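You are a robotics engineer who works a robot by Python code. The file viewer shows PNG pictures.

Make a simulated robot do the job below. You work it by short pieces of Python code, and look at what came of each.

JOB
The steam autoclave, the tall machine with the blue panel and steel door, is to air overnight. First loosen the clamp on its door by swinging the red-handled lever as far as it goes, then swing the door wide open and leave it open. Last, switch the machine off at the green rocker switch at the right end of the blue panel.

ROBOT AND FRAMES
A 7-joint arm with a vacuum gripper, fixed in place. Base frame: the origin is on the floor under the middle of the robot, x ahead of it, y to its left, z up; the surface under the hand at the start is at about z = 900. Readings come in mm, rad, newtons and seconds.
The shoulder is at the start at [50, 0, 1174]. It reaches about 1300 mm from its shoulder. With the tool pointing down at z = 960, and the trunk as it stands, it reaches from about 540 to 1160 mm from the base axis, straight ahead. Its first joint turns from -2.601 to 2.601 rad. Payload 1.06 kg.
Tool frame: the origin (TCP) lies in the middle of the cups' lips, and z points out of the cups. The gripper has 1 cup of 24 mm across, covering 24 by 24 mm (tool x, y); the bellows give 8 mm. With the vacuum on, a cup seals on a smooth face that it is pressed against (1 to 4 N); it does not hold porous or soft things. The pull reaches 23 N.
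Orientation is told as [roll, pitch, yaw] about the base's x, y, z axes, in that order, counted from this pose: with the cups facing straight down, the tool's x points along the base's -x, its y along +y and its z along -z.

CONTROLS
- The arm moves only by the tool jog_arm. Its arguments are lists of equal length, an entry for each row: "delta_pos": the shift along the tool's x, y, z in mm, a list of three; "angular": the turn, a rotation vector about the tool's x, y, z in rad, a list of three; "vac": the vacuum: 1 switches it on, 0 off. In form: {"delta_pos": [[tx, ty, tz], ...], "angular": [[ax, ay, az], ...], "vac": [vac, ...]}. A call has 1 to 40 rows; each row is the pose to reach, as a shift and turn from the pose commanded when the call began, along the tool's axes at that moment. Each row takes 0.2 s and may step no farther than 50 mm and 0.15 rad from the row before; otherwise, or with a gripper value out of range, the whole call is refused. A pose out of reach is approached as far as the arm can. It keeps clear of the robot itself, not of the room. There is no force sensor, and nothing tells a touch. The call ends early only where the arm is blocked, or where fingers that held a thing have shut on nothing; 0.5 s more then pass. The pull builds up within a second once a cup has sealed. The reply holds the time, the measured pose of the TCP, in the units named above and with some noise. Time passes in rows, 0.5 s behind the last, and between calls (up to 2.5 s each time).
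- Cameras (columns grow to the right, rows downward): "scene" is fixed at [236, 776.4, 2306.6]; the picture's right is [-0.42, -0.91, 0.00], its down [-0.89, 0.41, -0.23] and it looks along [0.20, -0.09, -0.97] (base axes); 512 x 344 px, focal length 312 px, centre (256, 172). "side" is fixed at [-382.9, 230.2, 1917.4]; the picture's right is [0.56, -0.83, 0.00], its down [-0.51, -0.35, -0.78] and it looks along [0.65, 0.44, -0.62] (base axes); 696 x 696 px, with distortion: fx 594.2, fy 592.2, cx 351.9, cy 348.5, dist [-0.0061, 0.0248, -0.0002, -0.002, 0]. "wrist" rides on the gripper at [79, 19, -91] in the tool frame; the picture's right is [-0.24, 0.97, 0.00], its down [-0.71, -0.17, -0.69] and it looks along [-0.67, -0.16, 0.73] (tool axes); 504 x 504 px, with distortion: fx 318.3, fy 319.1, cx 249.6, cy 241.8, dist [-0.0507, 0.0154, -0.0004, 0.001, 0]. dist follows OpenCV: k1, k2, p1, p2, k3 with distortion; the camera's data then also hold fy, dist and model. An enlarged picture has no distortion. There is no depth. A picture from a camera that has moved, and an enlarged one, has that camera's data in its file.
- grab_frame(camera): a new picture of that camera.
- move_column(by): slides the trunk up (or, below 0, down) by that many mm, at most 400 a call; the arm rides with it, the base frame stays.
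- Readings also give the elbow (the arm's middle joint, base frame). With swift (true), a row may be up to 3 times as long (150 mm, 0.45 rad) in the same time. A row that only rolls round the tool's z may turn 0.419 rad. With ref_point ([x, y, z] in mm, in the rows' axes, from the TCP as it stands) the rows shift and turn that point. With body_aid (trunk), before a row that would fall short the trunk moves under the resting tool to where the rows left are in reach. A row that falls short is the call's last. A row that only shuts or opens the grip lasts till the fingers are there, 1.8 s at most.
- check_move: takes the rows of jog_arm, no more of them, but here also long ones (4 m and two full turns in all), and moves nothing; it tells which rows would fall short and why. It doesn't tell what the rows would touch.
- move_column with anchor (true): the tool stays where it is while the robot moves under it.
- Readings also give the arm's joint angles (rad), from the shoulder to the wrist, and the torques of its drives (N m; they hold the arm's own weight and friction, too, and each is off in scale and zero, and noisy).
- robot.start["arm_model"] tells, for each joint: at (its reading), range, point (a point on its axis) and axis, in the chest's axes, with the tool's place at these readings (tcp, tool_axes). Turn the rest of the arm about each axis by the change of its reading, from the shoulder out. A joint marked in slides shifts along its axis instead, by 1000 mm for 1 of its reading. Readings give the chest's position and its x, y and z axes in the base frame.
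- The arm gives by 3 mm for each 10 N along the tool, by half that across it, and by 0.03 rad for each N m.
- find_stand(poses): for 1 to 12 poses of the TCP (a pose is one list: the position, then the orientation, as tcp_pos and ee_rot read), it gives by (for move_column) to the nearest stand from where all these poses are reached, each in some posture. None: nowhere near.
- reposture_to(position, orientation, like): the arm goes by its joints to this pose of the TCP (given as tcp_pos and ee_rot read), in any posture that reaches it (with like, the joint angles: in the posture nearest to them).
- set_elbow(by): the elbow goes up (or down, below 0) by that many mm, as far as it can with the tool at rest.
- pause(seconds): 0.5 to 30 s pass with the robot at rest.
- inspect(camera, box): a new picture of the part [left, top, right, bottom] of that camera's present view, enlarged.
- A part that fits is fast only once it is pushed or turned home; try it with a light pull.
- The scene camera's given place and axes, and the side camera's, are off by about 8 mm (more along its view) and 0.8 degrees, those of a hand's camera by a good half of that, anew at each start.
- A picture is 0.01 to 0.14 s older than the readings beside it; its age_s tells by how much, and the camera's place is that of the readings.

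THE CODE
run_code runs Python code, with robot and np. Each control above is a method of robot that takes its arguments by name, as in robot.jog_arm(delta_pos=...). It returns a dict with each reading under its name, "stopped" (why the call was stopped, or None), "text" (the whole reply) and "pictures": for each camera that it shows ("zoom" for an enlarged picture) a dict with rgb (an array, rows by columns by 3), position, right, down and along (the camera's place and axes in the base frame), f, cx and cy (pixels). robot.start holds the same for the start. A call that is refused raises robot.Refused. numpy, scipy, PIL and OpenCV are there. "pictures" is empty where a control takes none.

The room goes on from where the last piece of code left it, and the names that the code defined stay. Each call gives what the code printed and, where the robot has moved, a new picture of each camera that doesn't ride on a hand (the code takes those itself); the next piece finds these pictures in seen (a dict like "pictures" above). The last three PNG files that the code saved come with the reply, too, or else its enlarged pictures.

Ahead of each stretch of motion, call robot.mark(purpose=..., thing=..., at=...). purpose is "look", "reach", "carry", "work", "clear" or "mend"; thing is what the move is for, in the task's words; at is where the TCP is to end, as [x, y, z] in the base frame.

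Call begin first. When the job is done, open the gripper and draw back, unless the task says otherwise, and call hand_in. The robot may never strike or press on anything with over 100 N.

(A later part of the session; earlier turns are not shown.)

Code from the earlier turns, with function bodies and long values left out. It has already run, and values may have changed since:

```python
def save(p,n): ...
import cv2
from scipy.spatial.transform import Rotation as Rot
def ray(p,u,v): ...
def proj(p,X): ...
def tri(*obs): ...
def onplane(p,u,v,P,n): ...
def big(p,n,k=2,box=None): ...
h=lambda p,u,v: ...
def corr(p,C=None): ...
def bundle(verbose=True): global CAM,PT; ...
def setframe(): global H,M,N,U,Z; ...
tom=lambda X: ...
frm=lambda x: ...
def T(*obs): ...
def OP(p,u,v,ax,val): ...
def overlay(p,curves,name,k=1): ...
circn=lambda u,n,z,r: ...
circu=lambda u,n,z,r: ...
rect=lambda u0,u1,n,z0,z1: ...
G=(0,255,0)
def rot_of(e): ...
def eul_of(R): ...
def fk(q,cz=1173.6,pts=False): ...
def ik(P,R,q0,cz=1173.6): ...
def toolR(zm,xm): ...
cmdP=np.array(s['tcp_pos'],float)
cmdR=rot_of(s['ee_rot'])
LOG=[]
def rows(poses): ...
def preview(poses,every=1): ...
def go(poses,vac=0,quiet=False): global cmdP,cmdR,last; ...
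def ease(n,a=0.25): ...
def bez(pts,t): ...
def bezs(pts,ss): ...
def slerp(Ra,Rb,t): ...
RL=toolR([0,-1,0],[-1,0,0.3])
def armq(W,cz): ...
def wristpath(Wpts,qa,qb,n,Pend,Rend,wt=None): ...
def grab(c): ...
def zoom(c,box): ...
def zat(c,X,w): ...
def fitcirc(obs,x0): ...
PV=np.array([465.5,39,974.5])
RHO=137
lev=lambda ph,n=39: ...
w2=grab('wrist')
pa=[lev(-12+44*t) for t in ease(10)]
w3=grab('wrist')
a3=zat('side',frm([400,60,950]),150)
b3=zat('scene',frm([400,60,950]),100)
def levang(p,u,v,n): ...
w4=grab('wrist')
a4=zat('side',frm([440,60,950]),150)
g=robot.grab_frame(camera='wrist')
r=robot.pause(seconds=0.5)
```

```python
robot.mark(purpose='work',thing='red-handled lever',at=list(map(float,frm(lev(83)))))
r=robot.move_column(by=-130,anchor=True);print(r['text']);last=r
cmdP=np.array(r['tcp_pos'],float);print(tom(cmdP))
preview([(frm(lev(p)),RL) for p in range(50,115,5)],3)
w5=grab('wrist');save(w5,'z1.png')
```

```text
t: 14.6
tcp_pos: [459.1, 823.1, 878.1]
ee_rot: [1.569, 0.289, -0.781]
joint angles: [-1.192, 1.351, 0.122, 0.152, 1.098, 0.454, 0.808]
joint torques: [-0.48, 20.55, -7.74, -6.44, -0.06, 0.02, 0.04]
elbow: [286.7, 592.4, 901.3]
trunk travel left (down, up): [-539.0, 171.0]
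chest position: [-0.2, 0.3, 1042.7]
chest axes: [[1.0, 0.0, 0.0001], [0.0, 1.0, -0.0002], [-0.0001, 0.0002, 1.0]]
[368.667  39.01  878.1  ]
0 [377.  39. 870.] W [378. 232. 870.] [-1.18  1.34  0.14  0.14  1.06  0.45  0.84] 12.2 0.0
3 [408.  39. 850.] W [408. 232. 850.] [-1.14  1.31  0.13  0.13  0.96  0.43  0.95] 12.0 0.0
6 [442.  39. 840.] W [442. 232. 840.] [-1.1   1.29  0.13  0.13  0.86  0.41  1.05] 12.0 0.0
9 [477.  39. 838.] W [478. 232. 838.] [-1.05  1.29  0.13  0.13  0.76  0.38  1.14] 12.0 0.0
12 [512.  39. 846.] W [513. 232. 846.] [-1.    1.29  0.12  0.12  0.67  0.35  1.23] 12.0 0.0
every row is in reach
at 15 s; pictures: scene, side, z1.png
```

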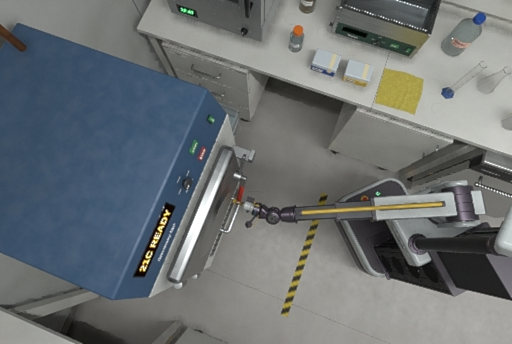

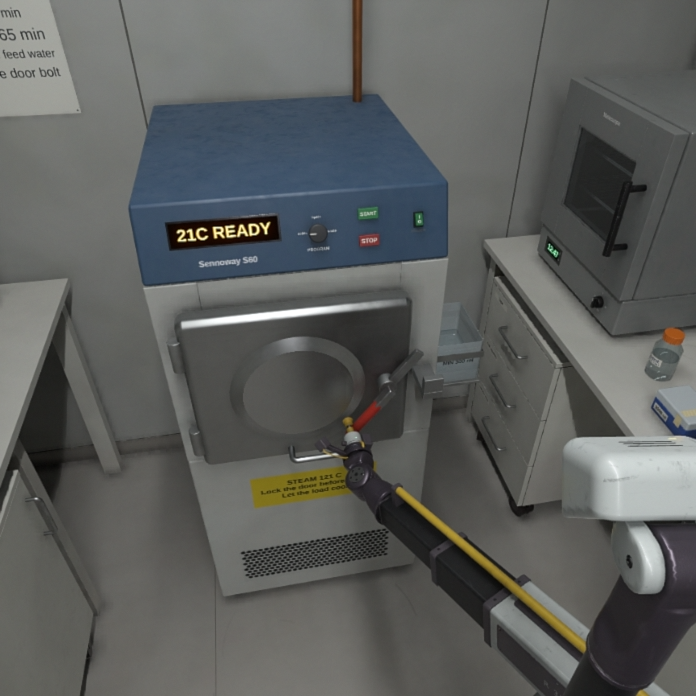

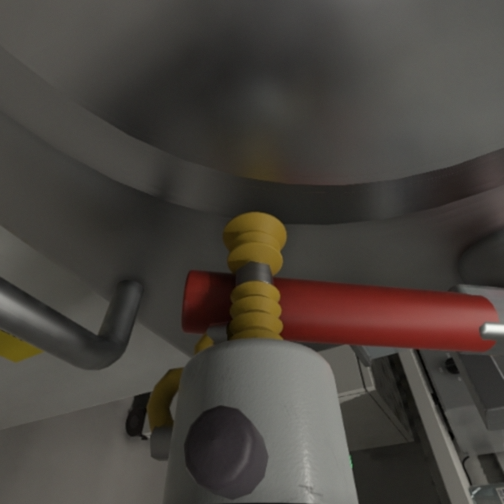

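```python
_go=go
def go(poses,vac=0,quiet=False):
    global cmdP,cmdR
    r=_go(poses,vac,quiet)
    if 'out of reach' in r['text']:
        print(r['text']);cmdP,cmdR=np.array(r['tcp_pos'],float),rot_of(r['ee_rot']);r['stopped']=r['stopped'] or 'short'
    return r
for tg in [49.5,54,58,62,66,70,74,78,81,84]:
    r=go([(frm(lev(tg)),RL)],quiet=True);ph=tg
    tn=np.array([np.sin(np.radians(ph)),0,-np.cos(np.radians(ph))])
    lag=-(tom(r['tcp_pos'])-lev(ph))@tn
    print(ph,'lag',round(lag,1))
    if r['stopped'] or lag>3.5 or abs(r['joint torques'][5])>1.0 or abs(r['joint torques'][4])>0.9: break
w6=grab('wrist');save(w6,'z1.png');r6=r
a6=zat('side',frm([440,60,950]),150);save(a6,'z2.png')
```

```text
stopped None | at [374.5  40.8 872. ] lag [-2.1  1.8  1.7] rot [-0.003  0.     0.004] tau [1.56, 18.59, -8.96, -6.26, 0.09, 0.01, 0.13]
49.5 lag 2.7
stopped None | at [384.2  41.1 864.5] lag [-0.8  2.1  0.8] rot [-0.004  0.001  0.004] tau [2.13, 17.53, -9.91, -7.07, 0.13, 0.28, 0.05]
54 lag 1.1
stopped None | at [392.9  39.6 859.4] lag [0.  0.6 1.1] rot [-0.001  0.003  0.001] tau [2.46, 17.99, -9.65, -6.5, 0.03, 0.28, 0.13]
58 lag 0.6
stopped None | at [400.2  40.  853.3] lag [-1.   1.  -0.2] rot [-0.004  0.     0.003] tau [1.42, 16.46, -9.09, -5.73, 0.34, 0.36, 0.0]
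62 lag 0.8
stopped None | at [407.9  40.9 848.8] lag [-1.9  1.9 -0.5] rot [-0.004  0.     0.003] tau [2.42, 17.76, -10.11, -6.88, 0.1, 0.19, 0.2]
66 lag 1.5
stopped None | at [414.1  41.7 848.1] lag [-4.6  2.7  2.3] rot [-0.004  0.002  0.002] tau [6.62, 17.16, -10.31, -7.52, 0.48, 0.71, 0.0]
70 lag 5.1
at 18 s; pictures: scene, side, z1.png, z2.png
```

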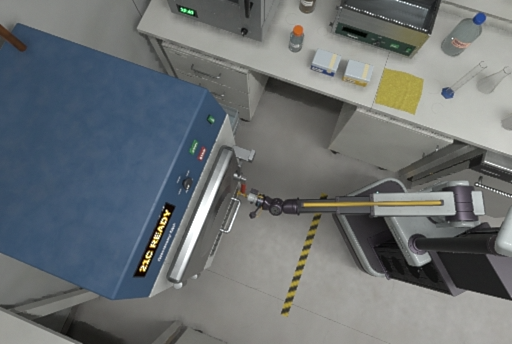

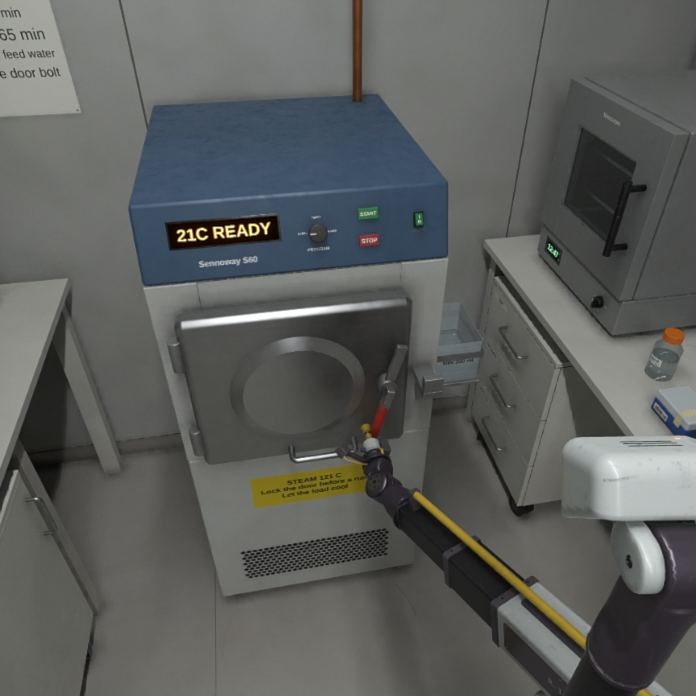

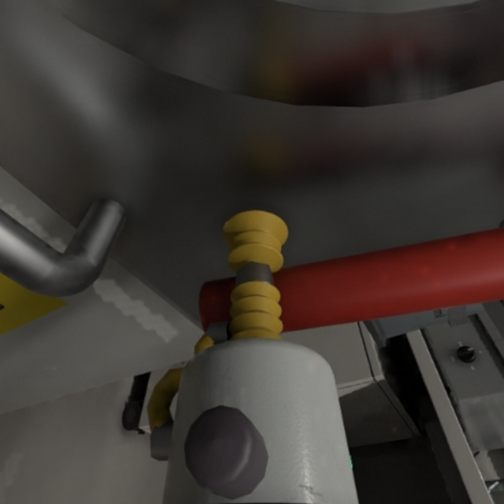

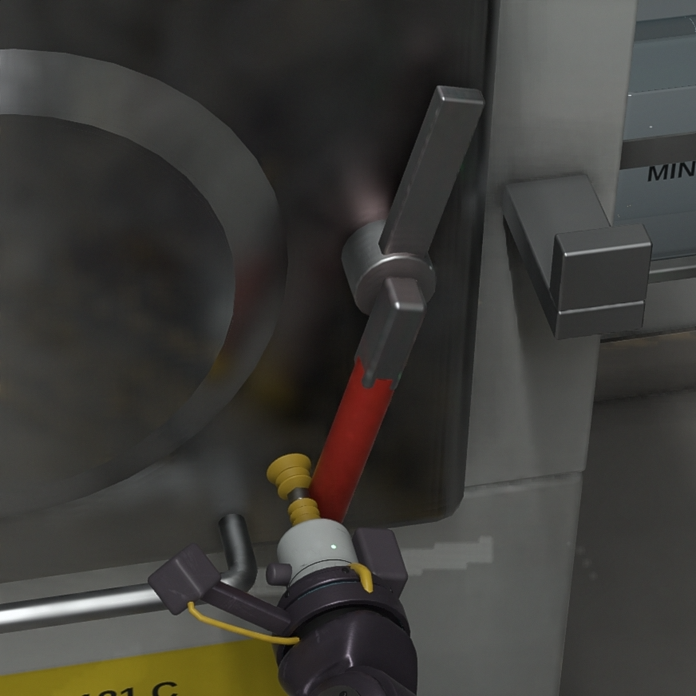

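```python
print(levang(a6,463,101,42))
r=go([(frm(lev(73)),RL)],quiet=True)
a7=zat('side',frm([440,60,950]),150);save(a7,'z2.png')
w7=grab('wrist');save(w7,'z1.png')
def shift(pa,pb,box):
    A=cv2.cvtColor(np.asarray(pa['rgb']).astype(np.uint8),cv2.COLOR_RGB2GRAY);B=cv2.cvtColor(np.asarray(pb['rgb']).astype(np.uint8),cv2.COLOR_RGB2GRAY)
    m=cv2.matchTemplate(B,A[box[1]:box[3],box[0]:box[2]],cv2.TM_CCOEFF_NORMED);_,v,_,l=cv2.minMaxLoc(m);return l[0]-box[0],l[1]-box[1],round(v,3)
print(shift(a6,a7,[425,80,480,130]))
```

```text
(array([ 497.4,   42. , 1089.6]), np.float64(-105.49072933362551))
stopped None | at [416.5  41.6 847.2] lag [-9.   2.6  3.7] rot [-0.004  0.005  0.001] tau [18.66, 8.02, -12.8, -10.13, 1.6, 1.62, 0.14]
(0, 0, 0.967)
at 19 s; pictures: scene, side, z2.png, z1.png
```

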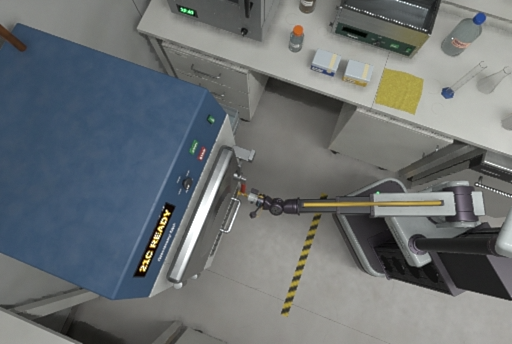

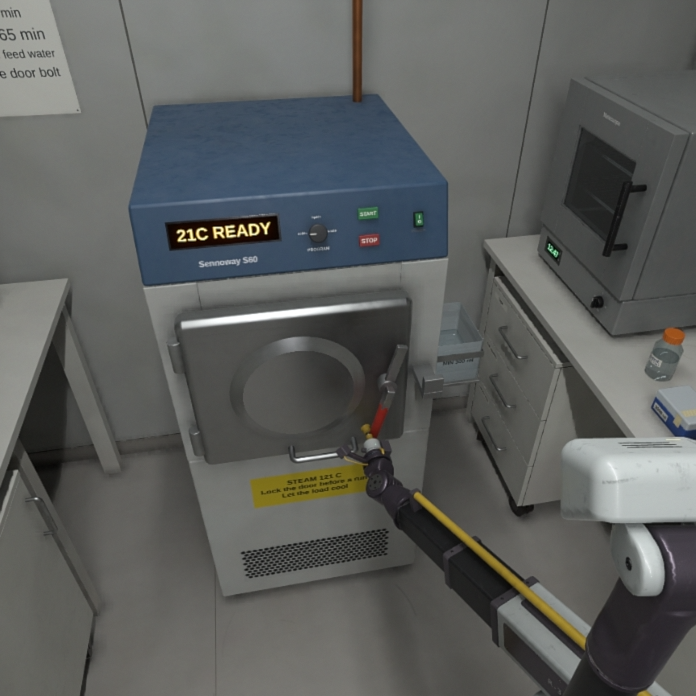

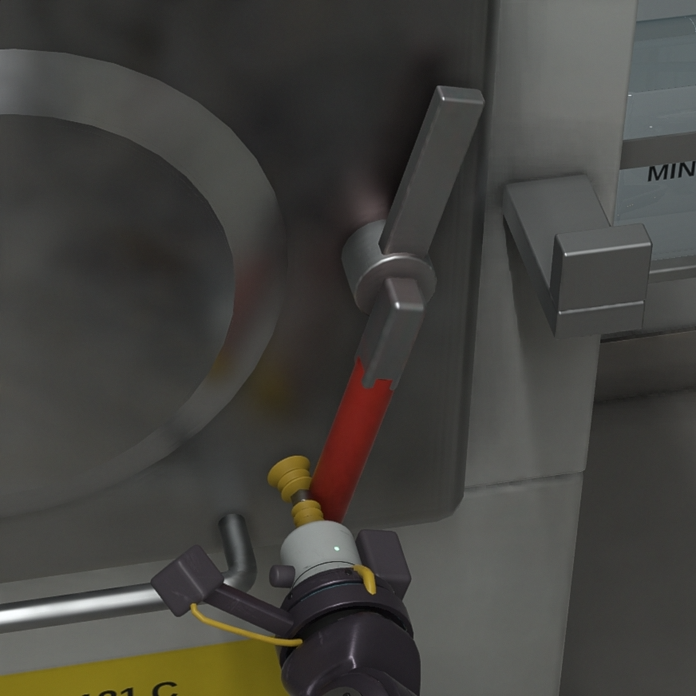

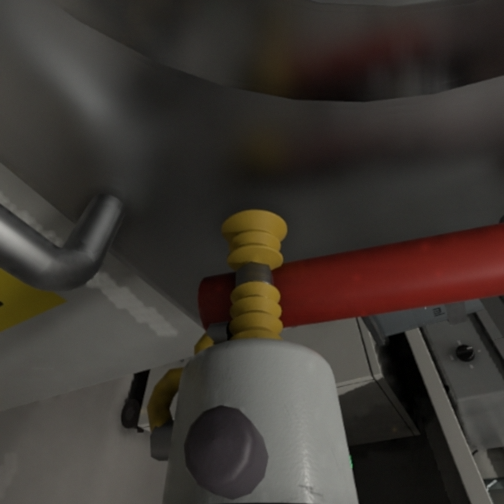

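```python
from scipy.interpolate import CubicSpline
def spl(pts,ss):
    pts=np.array(pts,float);d=np.r_[0,np.cumsum(np.linalg.norm(np.diff(pts[:,:3],axis=0),axis=1)**0.5)];cs=CubicSpline(d,pts,bc_type='natural')
    t=np.linspace(0,d[-1],800);c=cs(t);l=np.r_[0,np.cumsum(np.linalg.norm(np.diff(c[:,:3],axis=0),axis=1))]
    return [cs(np.interp(x*l[-1],l,t)) for x in ss]
def door(th,r,d,z):
    c,s_=np.cos(np.radians(th)),np.sin(np.radians(th));return np.array([r*c-d*s_,r*s_+d*c,z])
RD=toolR([0,-1,0],[-0.24,0,1])
def yawR(R,th): return Rot.from_rotvec([0,0,-np.radians(th)]).as_matrix()@R
print('cam',(RD@[79,19,-91])@M,'dir at 30',yawR(RD,30)[:,2]@M)
ss=ease(15)
pa=spl([tom(cmdP),[403,44,853],[400,82,880],[440,95,1020],[475,68,1122],[478,24,1135]],ss)
path2=[(frm(p),slerp(RL,RD,np.clip((t-0.05)/0.9,0,1))) for p,t in zip(pa,ss)]
path2+=[(frm([478,16,1135]),RD),(frm([478,10,1135]),RD)]
pull=[(frm(door(30*t,478,12,1135)),yawR(RD,30*t)) for t in ease(16)]
preview(path2+pull)
zz=zat('side',frm([470,16,1135]),120);overlay(zz,[(circn(478,15.7,1135,12),G)],'z1.png')
zz=zat('scene',frm([470,16,1135]),90);overlay(zz,[(circn(478,15.7,1135,12),G)],'z2.png',2)
```

```text
cam [ 0.039 91.    81.253] dir at 30 [ 0.5   -0.866  0.   ]
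0 [419.  39. 846.] W [420. 232. 846.] [-1.13  1.3   0.13  0.13  0.92  0.43  0.99] 6.5 0.0
1 [404.  43. 853.] W [404. 236. 853.] [-1.15  1.31  0.13  0.13  0.97  0.44  0.95] 17.8 0.017
2 [398.  66. 865.] W [398. 259. 865.] [-1.17  1.32  0.12  0.12  1.02  0.45  0.99] 26.3 0.081
3 [402.  86. 887.] W [402. 279. 887.] [-1.18  1.34  0.11  0.11  1.07  0.44  1.03] 30.4 0.093
4 [409.  95. 916.] W [410. 288. 916.] [-1.17  1.38  0.1   0.1   1.13  0.42  1.05] 31.0 0.094
5 [417.  98. 946.] W [418. 291. 946.] [-1.16  1.42  0.1   0.1   1.21  0.4   1.06] 31.1 0.094
6 [426.  98. 976.] W [427. 291. 975.] [-1.15  1.47  0.09  0.09  1.3   0.37  1.05] 31.1 0.094
7 [ 435.   96. 1005.] W [ 436.  289. 1005.] [-1.13  1.51  0.09  0.09  1.41  0.35  1.03] 31.2 0.094
8 [ 445.   94. 1035.] W [ 445.  287. 1035.] [-1.12  1.56  0.09  0.09  1.53  0.33  1.  ] 31.2 0.094
9 [ 455.   90. 1064.] W [ 455.  283. 1064.] [-1.1   1.6   0.09  0.09  1.66  0.32  0.95] 31.1 0.094
10 [ 465.   84. 1093.] W [ 465.  277. 1093.] [-1.09  1.64  0.09  0.09  1.8   0.31  0.9 ] 31.1 0.094
11 [ 474.   71. 1119.] W [ 474.  264. 1119.] [-1.07  1.68  0.1   0.1   1.94  0.3   0.86] 30.6 0.093
12 [ 478.   48. 1132.] W [ 478.  241. 1132.] [-1.05  1.7   0.11  0.11  2.    0.3   0.87] 26.2 0.081
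13 [ 478.   30. 1135.] W [ 478.  223. 1135.] [-1.05  1.7   0.12  0.12  2.01  0.29  0.88] 18.1 0.016
14 [ 478.   24. 1135.] W [ 478.  217. 1135.] [-1.04  1.7   0.12  0.12  2.01  0.29  0.88] 6.4 0.0
15 [ 478.   16. 1135.] W [ 478.  209. 1135.] [-1.04  1.7   0.13  0.13  2.01  0.28  0.88] 8.0 0.0
16 [ 478.   10. 1135.] W [ 478.  203. 1135.] [-1.04  1.69  0.13  0.13  2.02  0.28  0.88] 6.0 0.0
17 [ 478.   16. 1135.] W [ 476.  209. 1135.] [-1.04  1.7   0.13  0.13  2.    0.29  0.89] 5.7 0.008
18 [ 477.   26. 1135.] W [ 472.  219. 1135.] [-1.05  1.7   0.12  0.12  1.96  0.32  0.93] 10.6 0.022
19 [ 476.   42. 1135.] W [ 464.  235. 1135.] [-1.07  1.7   0.11  0.11  1.91  0.37  0.97] 15.8 0.033
20 [ 474.   61. 1135.] W [ 455.  253. 1135.] [-1.09  1.7   0.11  0.11  1.87  0.43  1.01] 18.6 0.039
21 [ 471.   80. 1135.] W [ 444.  271. 1135.] [-1.11  1.7   0.1   0.1   1.83  0.49  1.05] 19.1 0.04
22 [ 468.   98. 1135.] W [ 433.  288. 1135.] [-1.14  1.71  0.09  0.09  1.8   0.55  1.07] 19.1 0.04
23 [ 464.  117. 1135.] W [ 421.  305. 1135.] [-1.16  1.71  0.09  0.09  1.77  0.61  1.09] 19.1 0.04
24 [ 459.  135. 1135.] W [ 409.  322. 1135.] [-1.19  1.71  0.08  0.08  1.75  0.68  1.11] 19.1 0.04
25 [ 453.  154. 1135.] W [ 395.  338. 1135.] [-1.22  1.71  0.08  0.08  1.73  0.75  1.12] 19.1 0.04
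26 [ 446.  172. 1135.] W [ 382.  353. 1135.] [-1.25  1.72  0.07  0.07  1.71  0.82  1.14] 19.1 0.04
27 [ 439.  189. 1135.] W [ 367.  368. 1135.] [-1.28  1.72  0.07  0.07  1.69  0.89  1.15] 19.1 0.04
28 [ 431.  207. 1135.] W [ 352.  383. 1135.] [-1.32  1.72  0.07  0.07  1.68  0.96  1.15] 19.1 0.04
29 [ 423.  223. 1135.] W [ 337.  396. 1135.] [-1.35  1.72  0.07  0.07  1.66  1.03  1.16] 18.6 0.039
30 [ 415.  237. 1135.] W [ 324.  407. 1135.] [-1.38  1.72  0.07  0.07  1.65  1.09  1.17] 15.8 0.033
31 [ 410.  246. 1135.] W [ 315.  414. 1135.] [-1.4   1.72  0.07  0.07  1.64  1.13  1.17] 10.5 0.022
32 [ 408.  249. 1135.] W [ 311.  417. 1135.] [-1.4   1.72  0.07  0.07  1.64  1.15  1.17] 3.7 0.008
every row is in reach
at 19 s; pictures: scene, side, z1.png, z2.png
```

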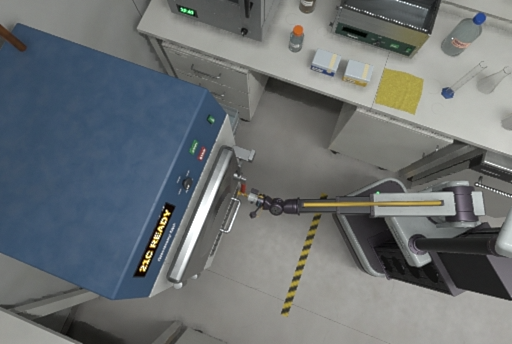

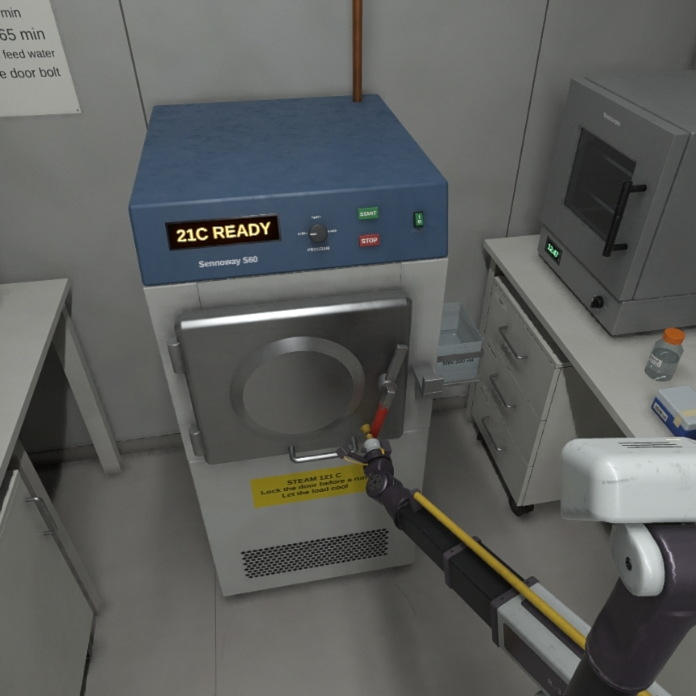

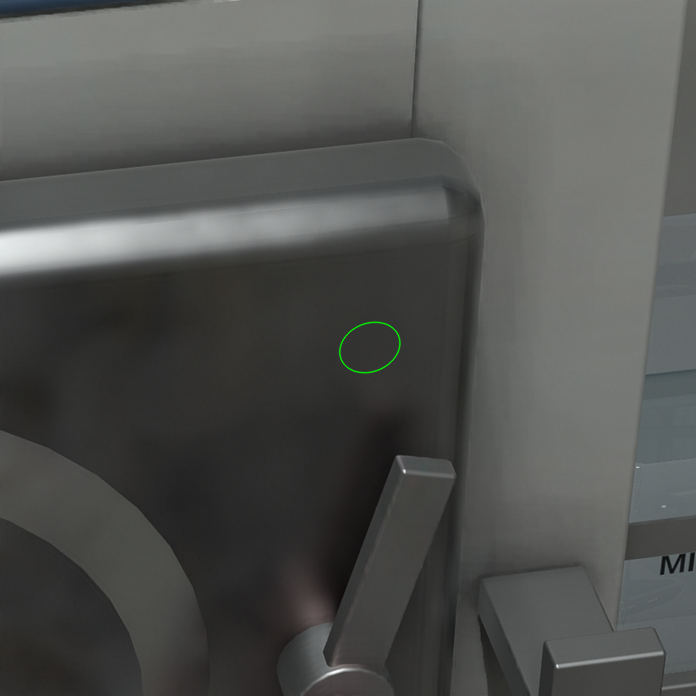

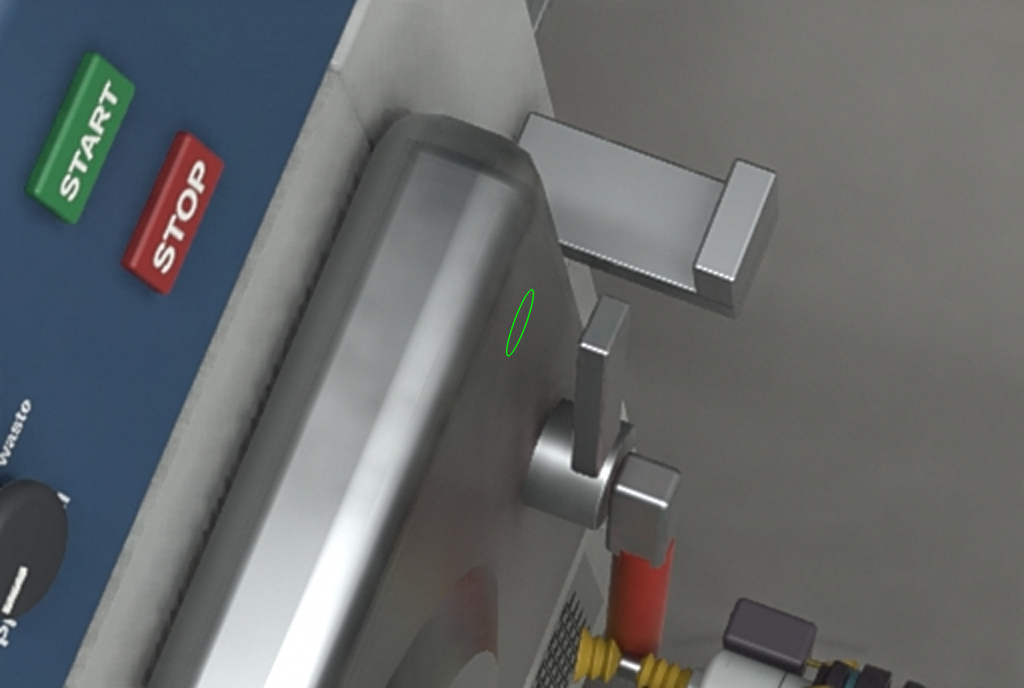

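```python
robot.mark(purpose='reach',thing='autoclave door',at=list(map(float,path2[-1][0])))
r=go(path2,vac=[0]*14+[1]*3);r8=r
w8=grab('wrist');save(w8,'z1.png')
a8=zat('side',frm([460,40,1020]),180);save(a8,'z2.png')
b8=zat('scene',frm([478,40,1135]),86);big(b8,'z3.png')
```

```text
t: 22.6
tcp_pos: [552.3, 762.8, 1134.2]
ee_rot: [1.568, 1.334, -0.787]
joint angles: [-1.04, 1.696, 0.112, 0.14, 2.025, 0.283, 0.866]
joint torques: [6.24, 20.65, 33.21, 31.7, -0.02, -0.73, 0.15]
elbow: [365.8, 541.7, 1122.2]
joints allow a turn about the tool's z of: [2.094, -3.84]
trunk travel left (down, up): [-539.0, 171.0]
chest position: [-1.0, -1.1, 1044.4]
chest axes: [[1.0, 0.0003, 0.0005], [-0.0003, 1.0, 0.0003], [-0.0005, -0.0003, 1.0]]
stopped None | at [ 477.2   15.8 1134.2] lag [-0.8  5.8 -0.8] rot [-0.001  0.001  0.001] tau [6.24, 20.65, 33.21, 31.7, -0.02, -0.73, 0.15]
at 23 s; pictures: scene, side, z1.png, z2.png, z3.png
```

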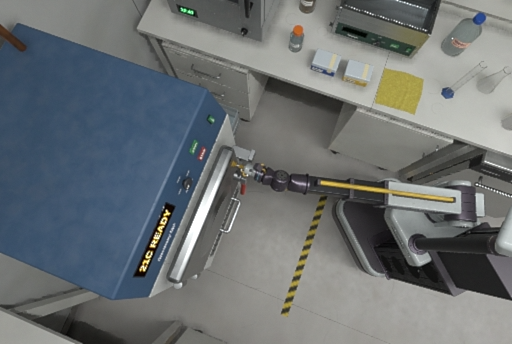

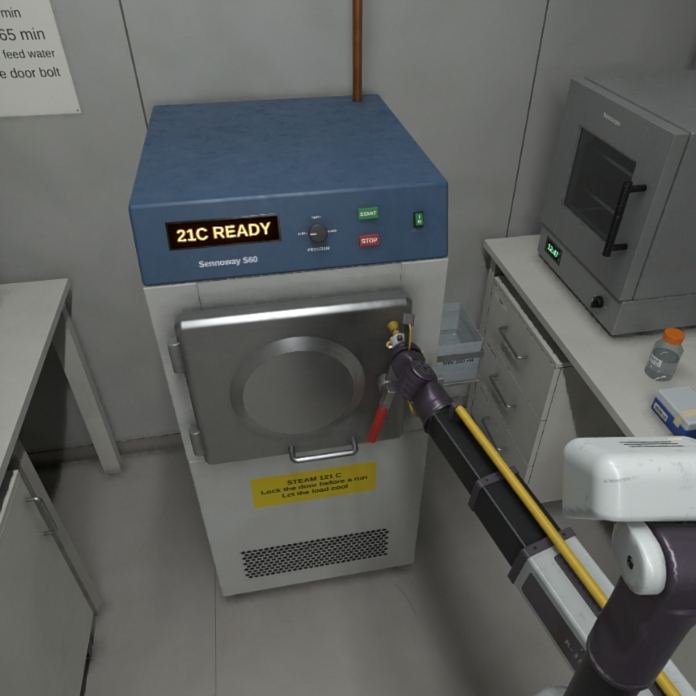

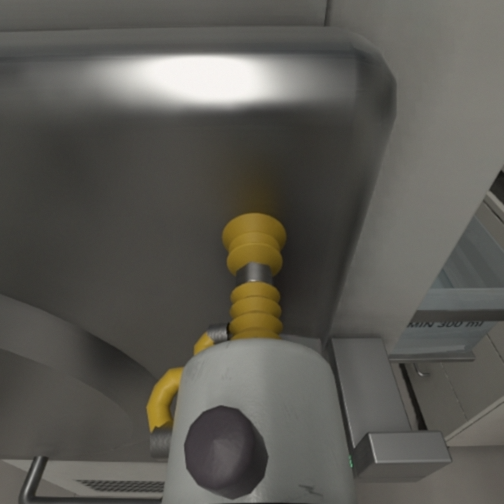

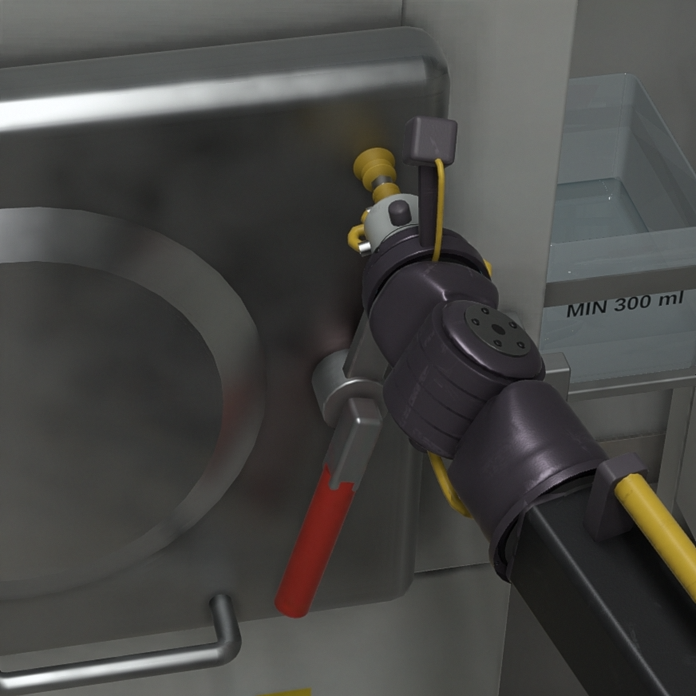

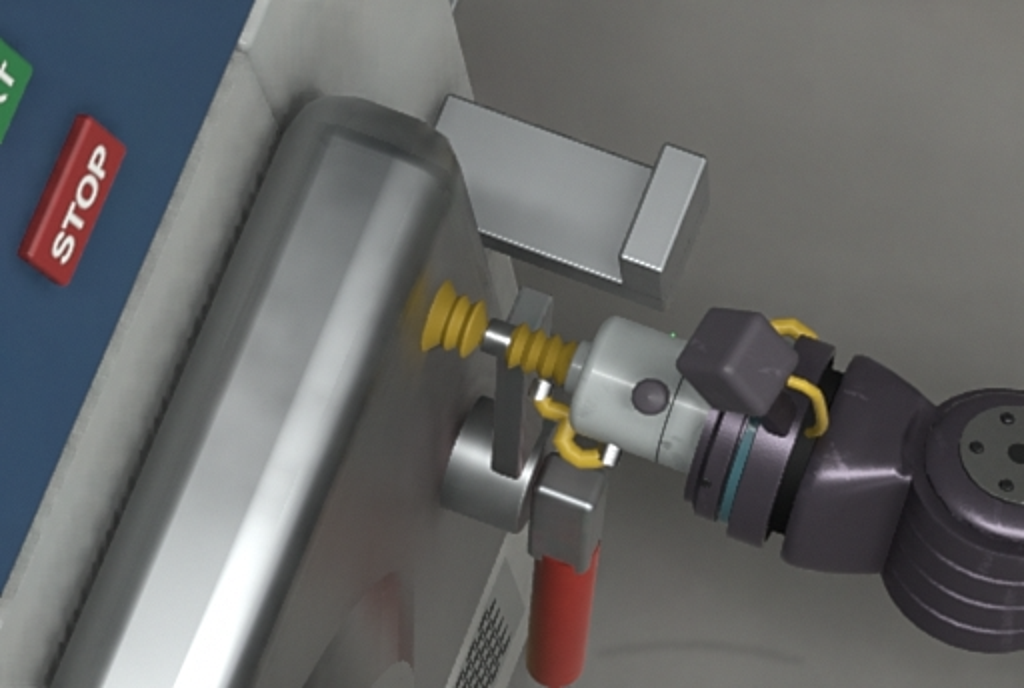

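```python
pull=[(frm(door(0,477.5,16,1134.5)),RD)]+[(frm(door(30*t,477.5,16.5,1134.5)),yawR(RD,30*t)) for t in ease(19,0.3)]
robot.mark(purpose='work',thing='autoclave door',at=list(map(float,pull[-1][0])))
r=go(pull,vac=1);r9=r
w9=grab('wrist');save(w9,'z1.png')
a9=zat('side',frm([350,120,1020]),320);save(a9,'z2.png')
b9=zat('scene',frm([400,200,1135]),170);big(b9,'z3.png')
```

```text
t: 27.0
tcp_pos: [333.3, 645.3, 1135.7]
ee_rot: [1.571, 1.335, -1.309]
joint angles: [-1.408, 1.721, 0.052, 0.077, 1.637, 1.152, 1.171]
joint torques: [12.16, 15.23, 10.89, 10.33, -0.44, -0.01, 0.1]
elbow: [131.1, 500.4, 1122.2]
joints allow a turn about the tool's z of: [1.745, -4.189]
trunk travel left (down, up): [-539.0, 171.0]
chest position: [1.2, 0.9, 1045.2]
chest axes: [[1.0, -0.0001, 0.0], [0.0001, 1.0, -0.0002], [0.0, 0.0002, 1.0]]
stopped None | at [ 405.4  253.7 1135.7] lag [0.1 0.7 1.2] rot [-0.  0. -0.] tau [12.16, 15.23, 10.89, 10.33, -0.44, -0.01, 0.1]
at 27 s; pictures: scene, side, z1.png, z2.png, z3.png
```

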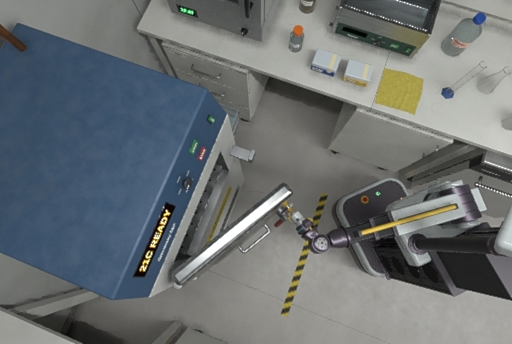

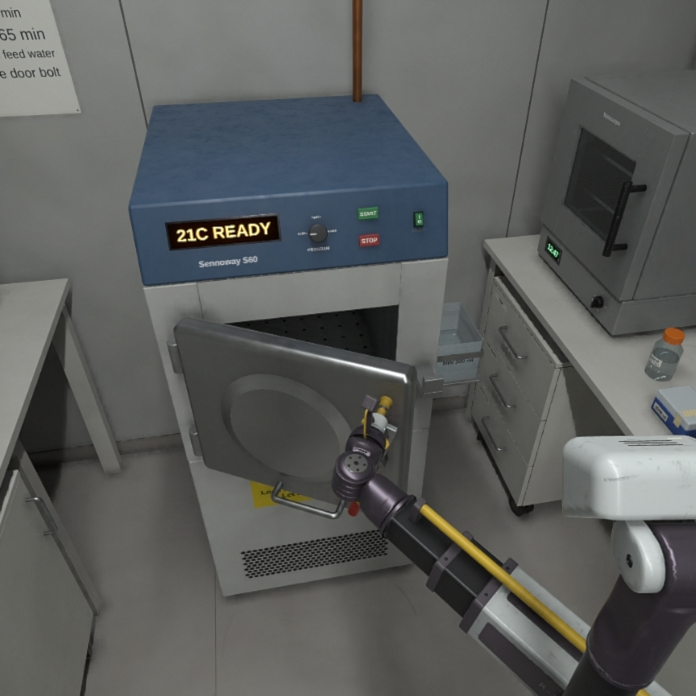

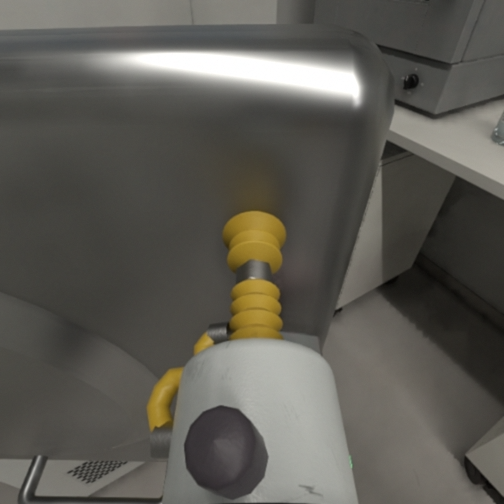

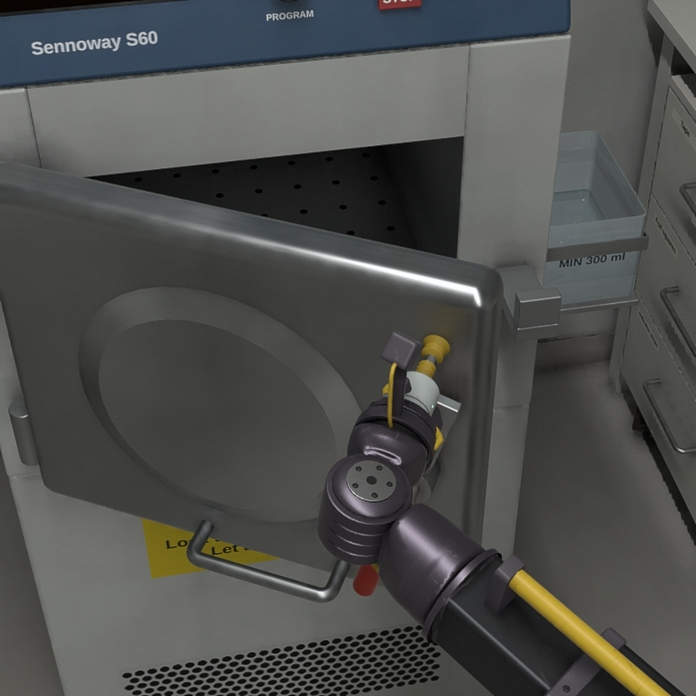

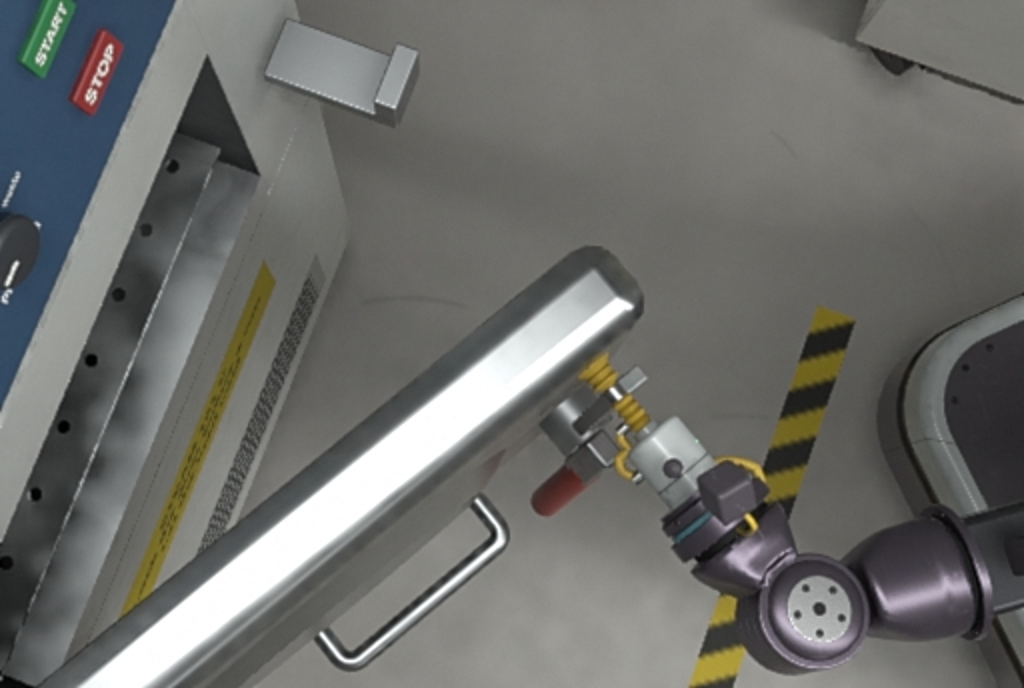

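```python
r=robot.pause(seconds=0.5);print(r['text']);last=r
def todoor(p,th):
    c,s_=np.cos(np.radians(th)),np.sin(np.radians(th));return np.array([p[0]*c+p[1]*s_,-p[0]*s_+p[1]*c,p[2]]).round(1)
for uv in [(560,262),(622,268),(300,459),(598,268),(630,305)]:
    print(uv,todoor(OP(*h(b9,*uv),2,1185),30))
SH=lambda:tom([50,0,last['chest position'][2]])
def planar(p,psi,k=1.0):
    d=np.array([np.sin(np.radians(psi)),-np.cos(np.radians(psi)),0.]);z=d.copy()
    for _ in range(8):
        a=p-193*z-SH();ah=np.hypot(a[0],a[1]);z=d+np.array([0,0,k*(d[:2]@a[:2]/ah)*a[2]/ah]);z/=np.linalg.norm(z)
    left=np.array([d[1],-d[0],0])
    return frm(p),toolR(z,np.array([0,0,1.])+0.24*left)
keys=[[*door(30,477.5,16.5,1134.5),30,0],[*door(30,488,42,1138),29,.3],[*door(30,535,45,1146),22,.8],[*door(30,570,0,1150),3,1],[*door(30,570,-55,1150),-24,1],[*door(30,535,-92,1145),-58,1],[*door(30,490,-92,1138),-85,1],[*door(30,472,-74,1135),-95,1]]
ks=spl(keys,ease(27,0.15))
rnd=[planar(k[:3],k[3],k[4]) for k in ks]
preview(rnd)
def clear(P,R,th):
    best=1e9
    for zz,xx,rad in [(0,0,12),(-20,0,10),(-40,0,10),(-58,0,24),(-75,0,40),(-105,0,40),(-150,0,42),(-193,0,50),(-100,88,26)]:
        q=todoor(tom(P+R@[xx*.972,xx*.234,zz]),th);dr=max(q[0]-522,0);dd=max(q[1]-16.5,-44-q[1],0);dz=max(q[2]-1200,0)
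        best=min(best,np.linalg.norm([dr,dd,dz])-rad)
    return round(best)
print([clear(P,R,30) for P,R in rnd])
```

```text
t: 27.5
tcp_pos: [333.3, 645.3, 1135.7]
ee_rot: [1.571, 1.335, -1.309]
joint angles: [-1.408, 1.721, 0.052, 0.077, 1.639, 1.152, 1.171]
joint torques: [11.74, 14.42, 11.65, 10.39, -0.29, -0.22, 0.03]
elbow: [131.1, 500.4, 1122.2]
trunk travel left (down, up): [-539.0, 171.0]
chest position: [1.2, 0.9, 1045.2]
chest axes: [[1.0, 0.0, 0.0], [0.0, 1.0, -0.0002], [0.0, 0.0002, 1.0]]
(560, 262) [ 496.6  -42.9 1185. ]
(622, 268) [ 522.9  -16.6 1185. ]
(300, 459) [ 302.8  -49.8 1185. ]
(598, 268) [ 511.8  -25.7 1185. ]
(630, 305) [ 512.1    3.5 1185. ]
0 [ 404.  255. 1135.] W [ 308.  423. 1134.] [-1.41  1.72  0.06  0.06  1.63  1.15  1.18] 2.6 0.002
1 [ 402.  262. 1135.] W [ 306.  430. 1134.] [-1.42  1.72  0.06  0.06  1.63  1.16  1.18] 7.3 0.005
2 [ 400.  273. 1137.] W [ 305.  441. 1134.] [-1.43  1.72  0.06  0.06  1.62  1.17  1.18] 10.8 0.009
3 [ 404.  285. 1139.] W [ 312.  454. 1134.] [-1.44  1.72  0.05  0.05  1.61  1.15  1.18] 12.7 0.019
4 [ 413.  294. 1141.] W [ 324.  466. 1134.] [-1.43  1.73  0.04  0.04  1.61  1.12  1.18] 13.2 0.027
5 [ 424.  301. 1143.] W [ 341.  475. 1134.] [-1.42  1.73  0.03  0.03  1.6   1.08  1.18] 13.2 0.035
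6 [ 436.  306. 1145.] W [ 360.  483. 1132.] [-1.4   1.74  0.03  0.03  1.6   1.01  1.18] 13.2 0.045
7 [ 449.  307. 1147.] W [ 383.  487. 1130.] [-1.37  1.74  0.02  0.02  1.59  0.93  1.19] 13.2 0.058
8 [ 462.  304. 1148.] W [ 409.  489. 1128.] [-1.33  1.74  0.01  0.01  1.58  0.82  1.2 ] 13.2 0.069
9 [ 474.  299. 1149.] W [ 435.  487. 1125.] [-1.28  1.74  0.    0.    1.58  0.69  1.22] 13.2 0.077
10 [ 485.  292. 1150.] W [ 461.  482. 1123.] [-1.22  1.73 -0.   -0.    1.57  0.55  1.24] 13.2 0.083
11 [ 495.  283. 1150.] W [ 488.  474. 1122.] [-1.16  1.73 -0.   -0.    1.57  0.41  1.27] 13.2 0.089
12 [ 504.  274. 1150.] W [ 516.  464. 1121.] [-1.1   1.73 -0.   -0.    1.57  0.25  1.3 ] 13.2 0.096
13 [ 512.  263. 1151.] W [ 543.  451. 1120.] [-1.04  1.73  0.    0.    1.56  0.09  1.33] 13.2 0.105
14 [ 518.  251. 1150.] W [ 571.  434. 1121.] [-0.97  1.73  0.01  0.01  1.58 -0.09  1.34] 13.2 0.117
15 [ 521.  238. 1150.] W [ 597.  413. 1122.] [-0.91  1.72  0.01  0.01  1.57 -0.28  1.37] 13.2 0.13
16 [ 522.  225. 1149.] W [ 622.  388. 1124.] [-0.86  1.72  0.02  0.02  1.57 -0.47  1.4 ] 13.2 0.142
17 [ 520.  212. 1148.] W [ 644.  358. 1126.] [-0.82  1.72  0.04  0.04  1.57 -0.67  1.42] 13.2 0.15
18 [ 516.  199. 1147.] W [ 661.  326. 1129.] [-0.79  1.71  0.06  0.06  1.57 -0.85  1.44] 13.2 0.155
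19 [ 510.  188. 1145.] W [ 672.  291. 1131.] [-0.77  1.71  0.07  0.07  1.57 -1.02  1.45] 13.2 0.154
20 [ 500.  179. 1143.] W [ 677.  257. 1133.] [-0.76  1.7   0.09  0.09  1.57 -1.17  1.46] 13.2 0.147
21 [ 490.  171. 1141.] W [ 675.  225. 1135.] [-0.77  1.7   0.11  0.11  1.57 -1.31  1.46] 13.2 0.138
22 [ 478.  167. 1139.] W [ 668.  196. 1136.] [-0.78  1.7   0.12  0.12  1.57 -1.43  1.46] 13.2 0.128
23 [ 465.  165. 1137.] W [ 658.  174. 1136.] [-0.79  1.69  0.13  0.13  1.57 -1.52  1.46] 12.8 0.111
24 [ 455.  168. 1136.] W [ 647.  162. 1136.] [-0.8   1.69  0.14  0.14  1.57 -1.58  1.46] 10.8 0.075
25 [ 448.  171. 1135.] W [ 640.  157. 1136.] [-0.81  1.69  0.14  0.14  1.57 -1.62  1.46] 7.2 0.042
26 [ 446.  172. 1135.] W [ 638.  155. 1136.] [-0.82  1.69  0.14  0.14  1.57 -1.63  1.45] 2.5 0.014
would fall short: row 11, 12, 13, 14, 15, 16, 17, 18, 19, 20, 21, 22, 23, 24, 25, 26, 27 (row 11: joint 3, 4 at its end (1 is at the shoulder); short by 13.0 mm and 0.087 rad; another posture of the arm reaches the last pose; with body_aid the robot looks for a place from which the rows are in reach)
[-10, -2, 8, 16, 20, 21, 19, 20, 22, 26, 32, 37, 40, 41, 40, 37, 36, 36, 36, 38, 39, 40, 38, 33, 26, 20, 18]
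at 27 s; pictures: scene, side
```

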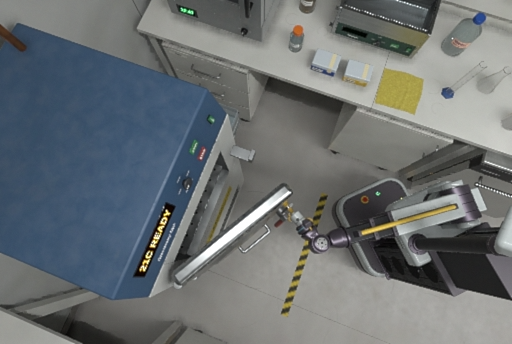

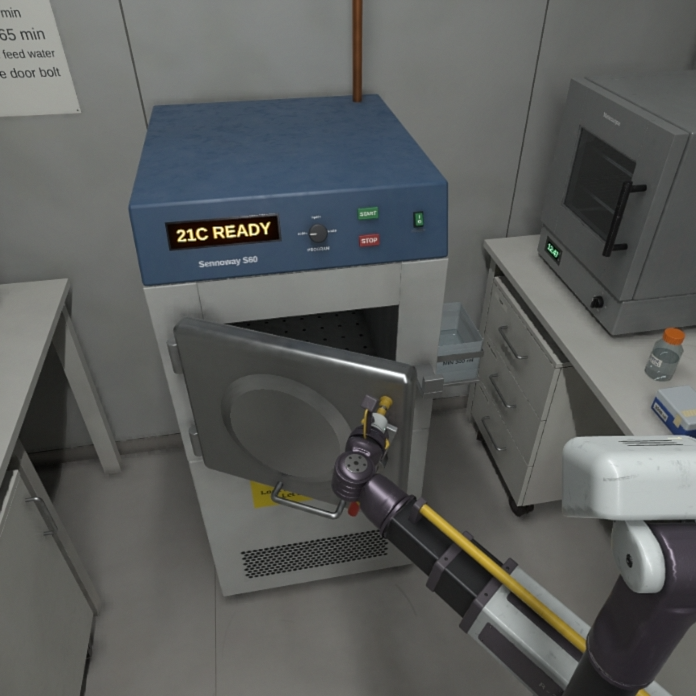

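```python
def splw(pts,ss,w):
    pts=np.array(pts,float);w=np.array(w,float);d=np.r_[0,np.cumsum(np.linalg.norm(np.diff(pts*w,axis=0),axis=1)**0.5)];cs=CubicSpline(d,pts,bc_type='natural')
    t=np.linspace(0,d[-1],800);c=cs(t);l=np.r_[0,np.cumsum(np.linalg.norm(np.diff(c*w,axis=0),axis=1))]
    return [cs(np.interp(x*l[-1],l,t)) for x in ss]
off=[(cmdP,cmdR),planar(door(30,478,22,1135),30,0),planar(door(30,484,40,1137),30,0.2)]
keys=[[*door(30,484,40,1137),30,.2],[*door(30,535,42,1145),28,.8],[*door(30,562,-5,1150),17,1],[*door(30,566,-62,1150),-12,1],[*door(30,535,-96,1145),-54,1],[*door(30,492,-92,1138),-84,1],[*door(30,474,-74,1135),-95,1]]
ks=splw(keys,ease(22,0.12),[1,1,1,3.0,0])
rnd=[planar(k[:3],k[3],k[4]) for k in ks]
preview(off+rnd)
print([clear(P,R,30) for P,R in off+rnd])
```

```text
0 [ 405.  253. 1134.] W [ 309.  420. 1134.] [-1.41  1.72  0.07  0.07  1.64  1.15  1.17] 0.0 0.0
1 [ 403.  258. 1135.] W [ 306.  425. 1135.] [-1.42  1.72  0.06  0.06  1.64  1.16  1.17] 5.5 0.0
2 [ 399.  277. 1137.] W [ 303.  444. 1135.] [-1.44  1.72  0.06  0.06  1.62  1.18  1.18] 19.1 0.012
3 [ 404.  282. 1138.] W [ 308.  449. 1135.] [-1.44  1.72  0.05  0.05  1.62  1.18  1.18] 7.3 0.005
4 [ 419.  294. 1141.] W [ 324.  462. 1135.] [-1.43  1.73  0.04  0.04  1.6   1.16  1.18] 19.2 0.016
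5 [ 440.  304. 1145.] W [ 349.  474. 1134.] [-1.41  1.73  0.03  0.03  1.59  1.11  1.18] 23.9 0.035
6 [ 462.  299. 1148.] W [ 381.  473. 1132.] [-1.36  1.74  0.02  0.02  1.58  1.    1.19] 22.5 0.063
7 [ 479.  286. 1149.] W [ 412.  466. 1129.] [-1.3   1.73  0.02  0.02  1.57  0.86  1.21] 21.2 0.079
8 [ 493.  273. 1150.] W [ 442.  457. 1127.] [-1.24  1.73  0.01  0.01  1.57  0.71  1.23] 19.2 0.094
9 [ 504.  260. 1151.] W [ 474.  449. 1124.] [-1.17  1.73  0.01  0.01  1.57  0.54  1.25] 16.5 0.11
10 [ 512.  249. 1151.] W [ 505.  440. 1123.] [-1.11  1.73  0.01  0.01  1.57  0.36  1.28] 14.0 0.12
11 [ 518.  238. 1150.] W [ 535.  428. 1122.] [-1.04  1.72  0.01  0.01  1.57  0.17  1.31] 12.0 0.127
12 [ 521.  228. 1150.] W [ 563.  415. 1121.] [-0.98  1.72  0.02  0.02  1.57 -0.02  1.33] 10.5 0.132
13 [ 523.  219. 1149.] W [ 590.  398. 1122.] [-0.93  1.72  0.02  0.02  1.57 -0.21  1.37] 9.6 0.134
14 [ 523.  210. 1149.] W [ 613.  379. 1123.] [-0.88  1.72  0.03  0.03  1.57 -0.4   1.39] 8.9 0.136
15 [ 521.  202. 1148.] W [ 634.  357. 1125.] [-0.84  1.71  0.04  0.04  1.57 -0.57  1.41] 8.6 0.137
16 [ 518.  194. 1147.] W [ 651.  333. 1127.] [-0.8   1.71  0.05  0.05  1.57 -0.74  1.43] 8.6 0.137
17 [ 513.  187. 1145.] W [ 664.  306. 1129.] [-0.78  1.71  0.06  0.06  1.57 -0.9   1.44] 8.9 0.137
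18 [ 507.  180. 1144.] W [ 672.  279. 1131.] [-0.77  1.71  0.08  0.08  1.57 -1.05  1.45] 9.6 0.135
19 [ 498.  174. 1142.] W [ 675.  250. 1133.] [-0.76  1.7   0.09  0.09  1.57 -1.18  1.46] 10.4 0.133
20 [ 488.  169. 1141.] W [ 674.  222. 1134.] [-0.77  1.7   0.11  0.11  1.57 -1.31  1.46] 11.2 0.131
21 [ 477.  167. 1139.] W [ 667.  195. 1135.] [-0.78  1.7   0.12  0.12  1.57 -1.43  1.46] 12.1 0.128
22 [ 463.  167. 1137.] W [ 656.  173. 1136.] [-0.79  1.69  0.13  0.13  1.57 -1.53  1.46] 13.4 0.12
23 [ 452.  171. 1135.] W [ 645.  160. 1136.] [-0.81  1.69  0.14  0.14  1.57 -1.61  1.46] 12.1 0.086
24 [ 447.  173. 1135.] W [ 640.  156. 1136.] [-0.81  1.69  0.14  0.14  1.57 -1.63  1.46] 4.8 0.031
every row is in reach
[-12, -6, 12, 13, 16, 17, 18, 24, 29, 32, 34, 34, 36, 37, 39, 40, 41, 41, 42, 42, 42, 38, 31, 22, 18]
at 27 s; pictures: scene, side
```

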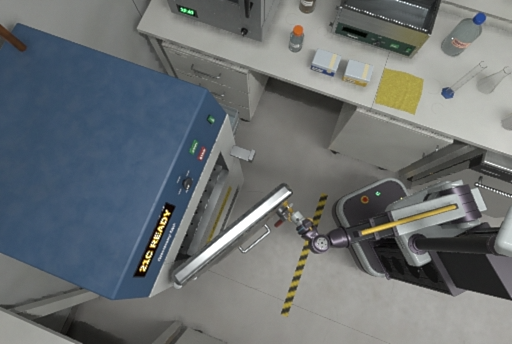

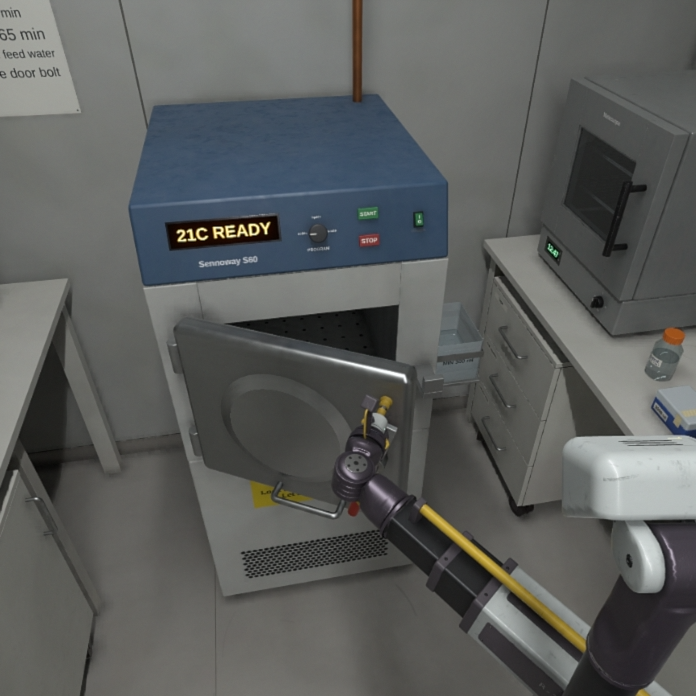

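```python
robot.mark(purpose='clear',thing='autoclave door',at=list(map(float,off[-1][0])))
r=go([off[0]]*2+off,vac=0)
b10=zat('scene',frm([400,200,1135]),170);big(b10,'z3.png')
print(shift(b9,b10,[270,115,330,165]))
```

```text
t: 29.3
tcp_pos: [312.4, 632.8, 1138.4]
ee_rot: [1.622, 1.337, -1.26]
joint angles: [-1.442, 1.724, 0.044, 0.07, 1.621, 1.183, 1.175]
joint torques: [-0.56, 15.11, 5.16, 3.05, -0.54, -0.28, 0.05]
elbow: [115.3, 485.0, 1119.2]
joints allow a turn about the tool's z of: [1.745, -4.189]
trunk travel left (down, up): [-539.0, 171.0]
chest position: [1.1, 0.8, 1045.2]
chest axes: [[1.0, 0.0, 0.0001], [0.0, 1.0, -0.0001], [-0.0001, 0.0001, 1.0]]
stopped None | at [ 399.5  277.3 1138.4] lag [0.3 0.7 1.4] rot [ 0.001 -0.002 -0.001] tau [-0.56, 15.11, 5.16, 3.05, -0.54, -0.28, 0.05]
(0, 0, 0.995)
at 29 s; pictures: scene, side, z3.png
```

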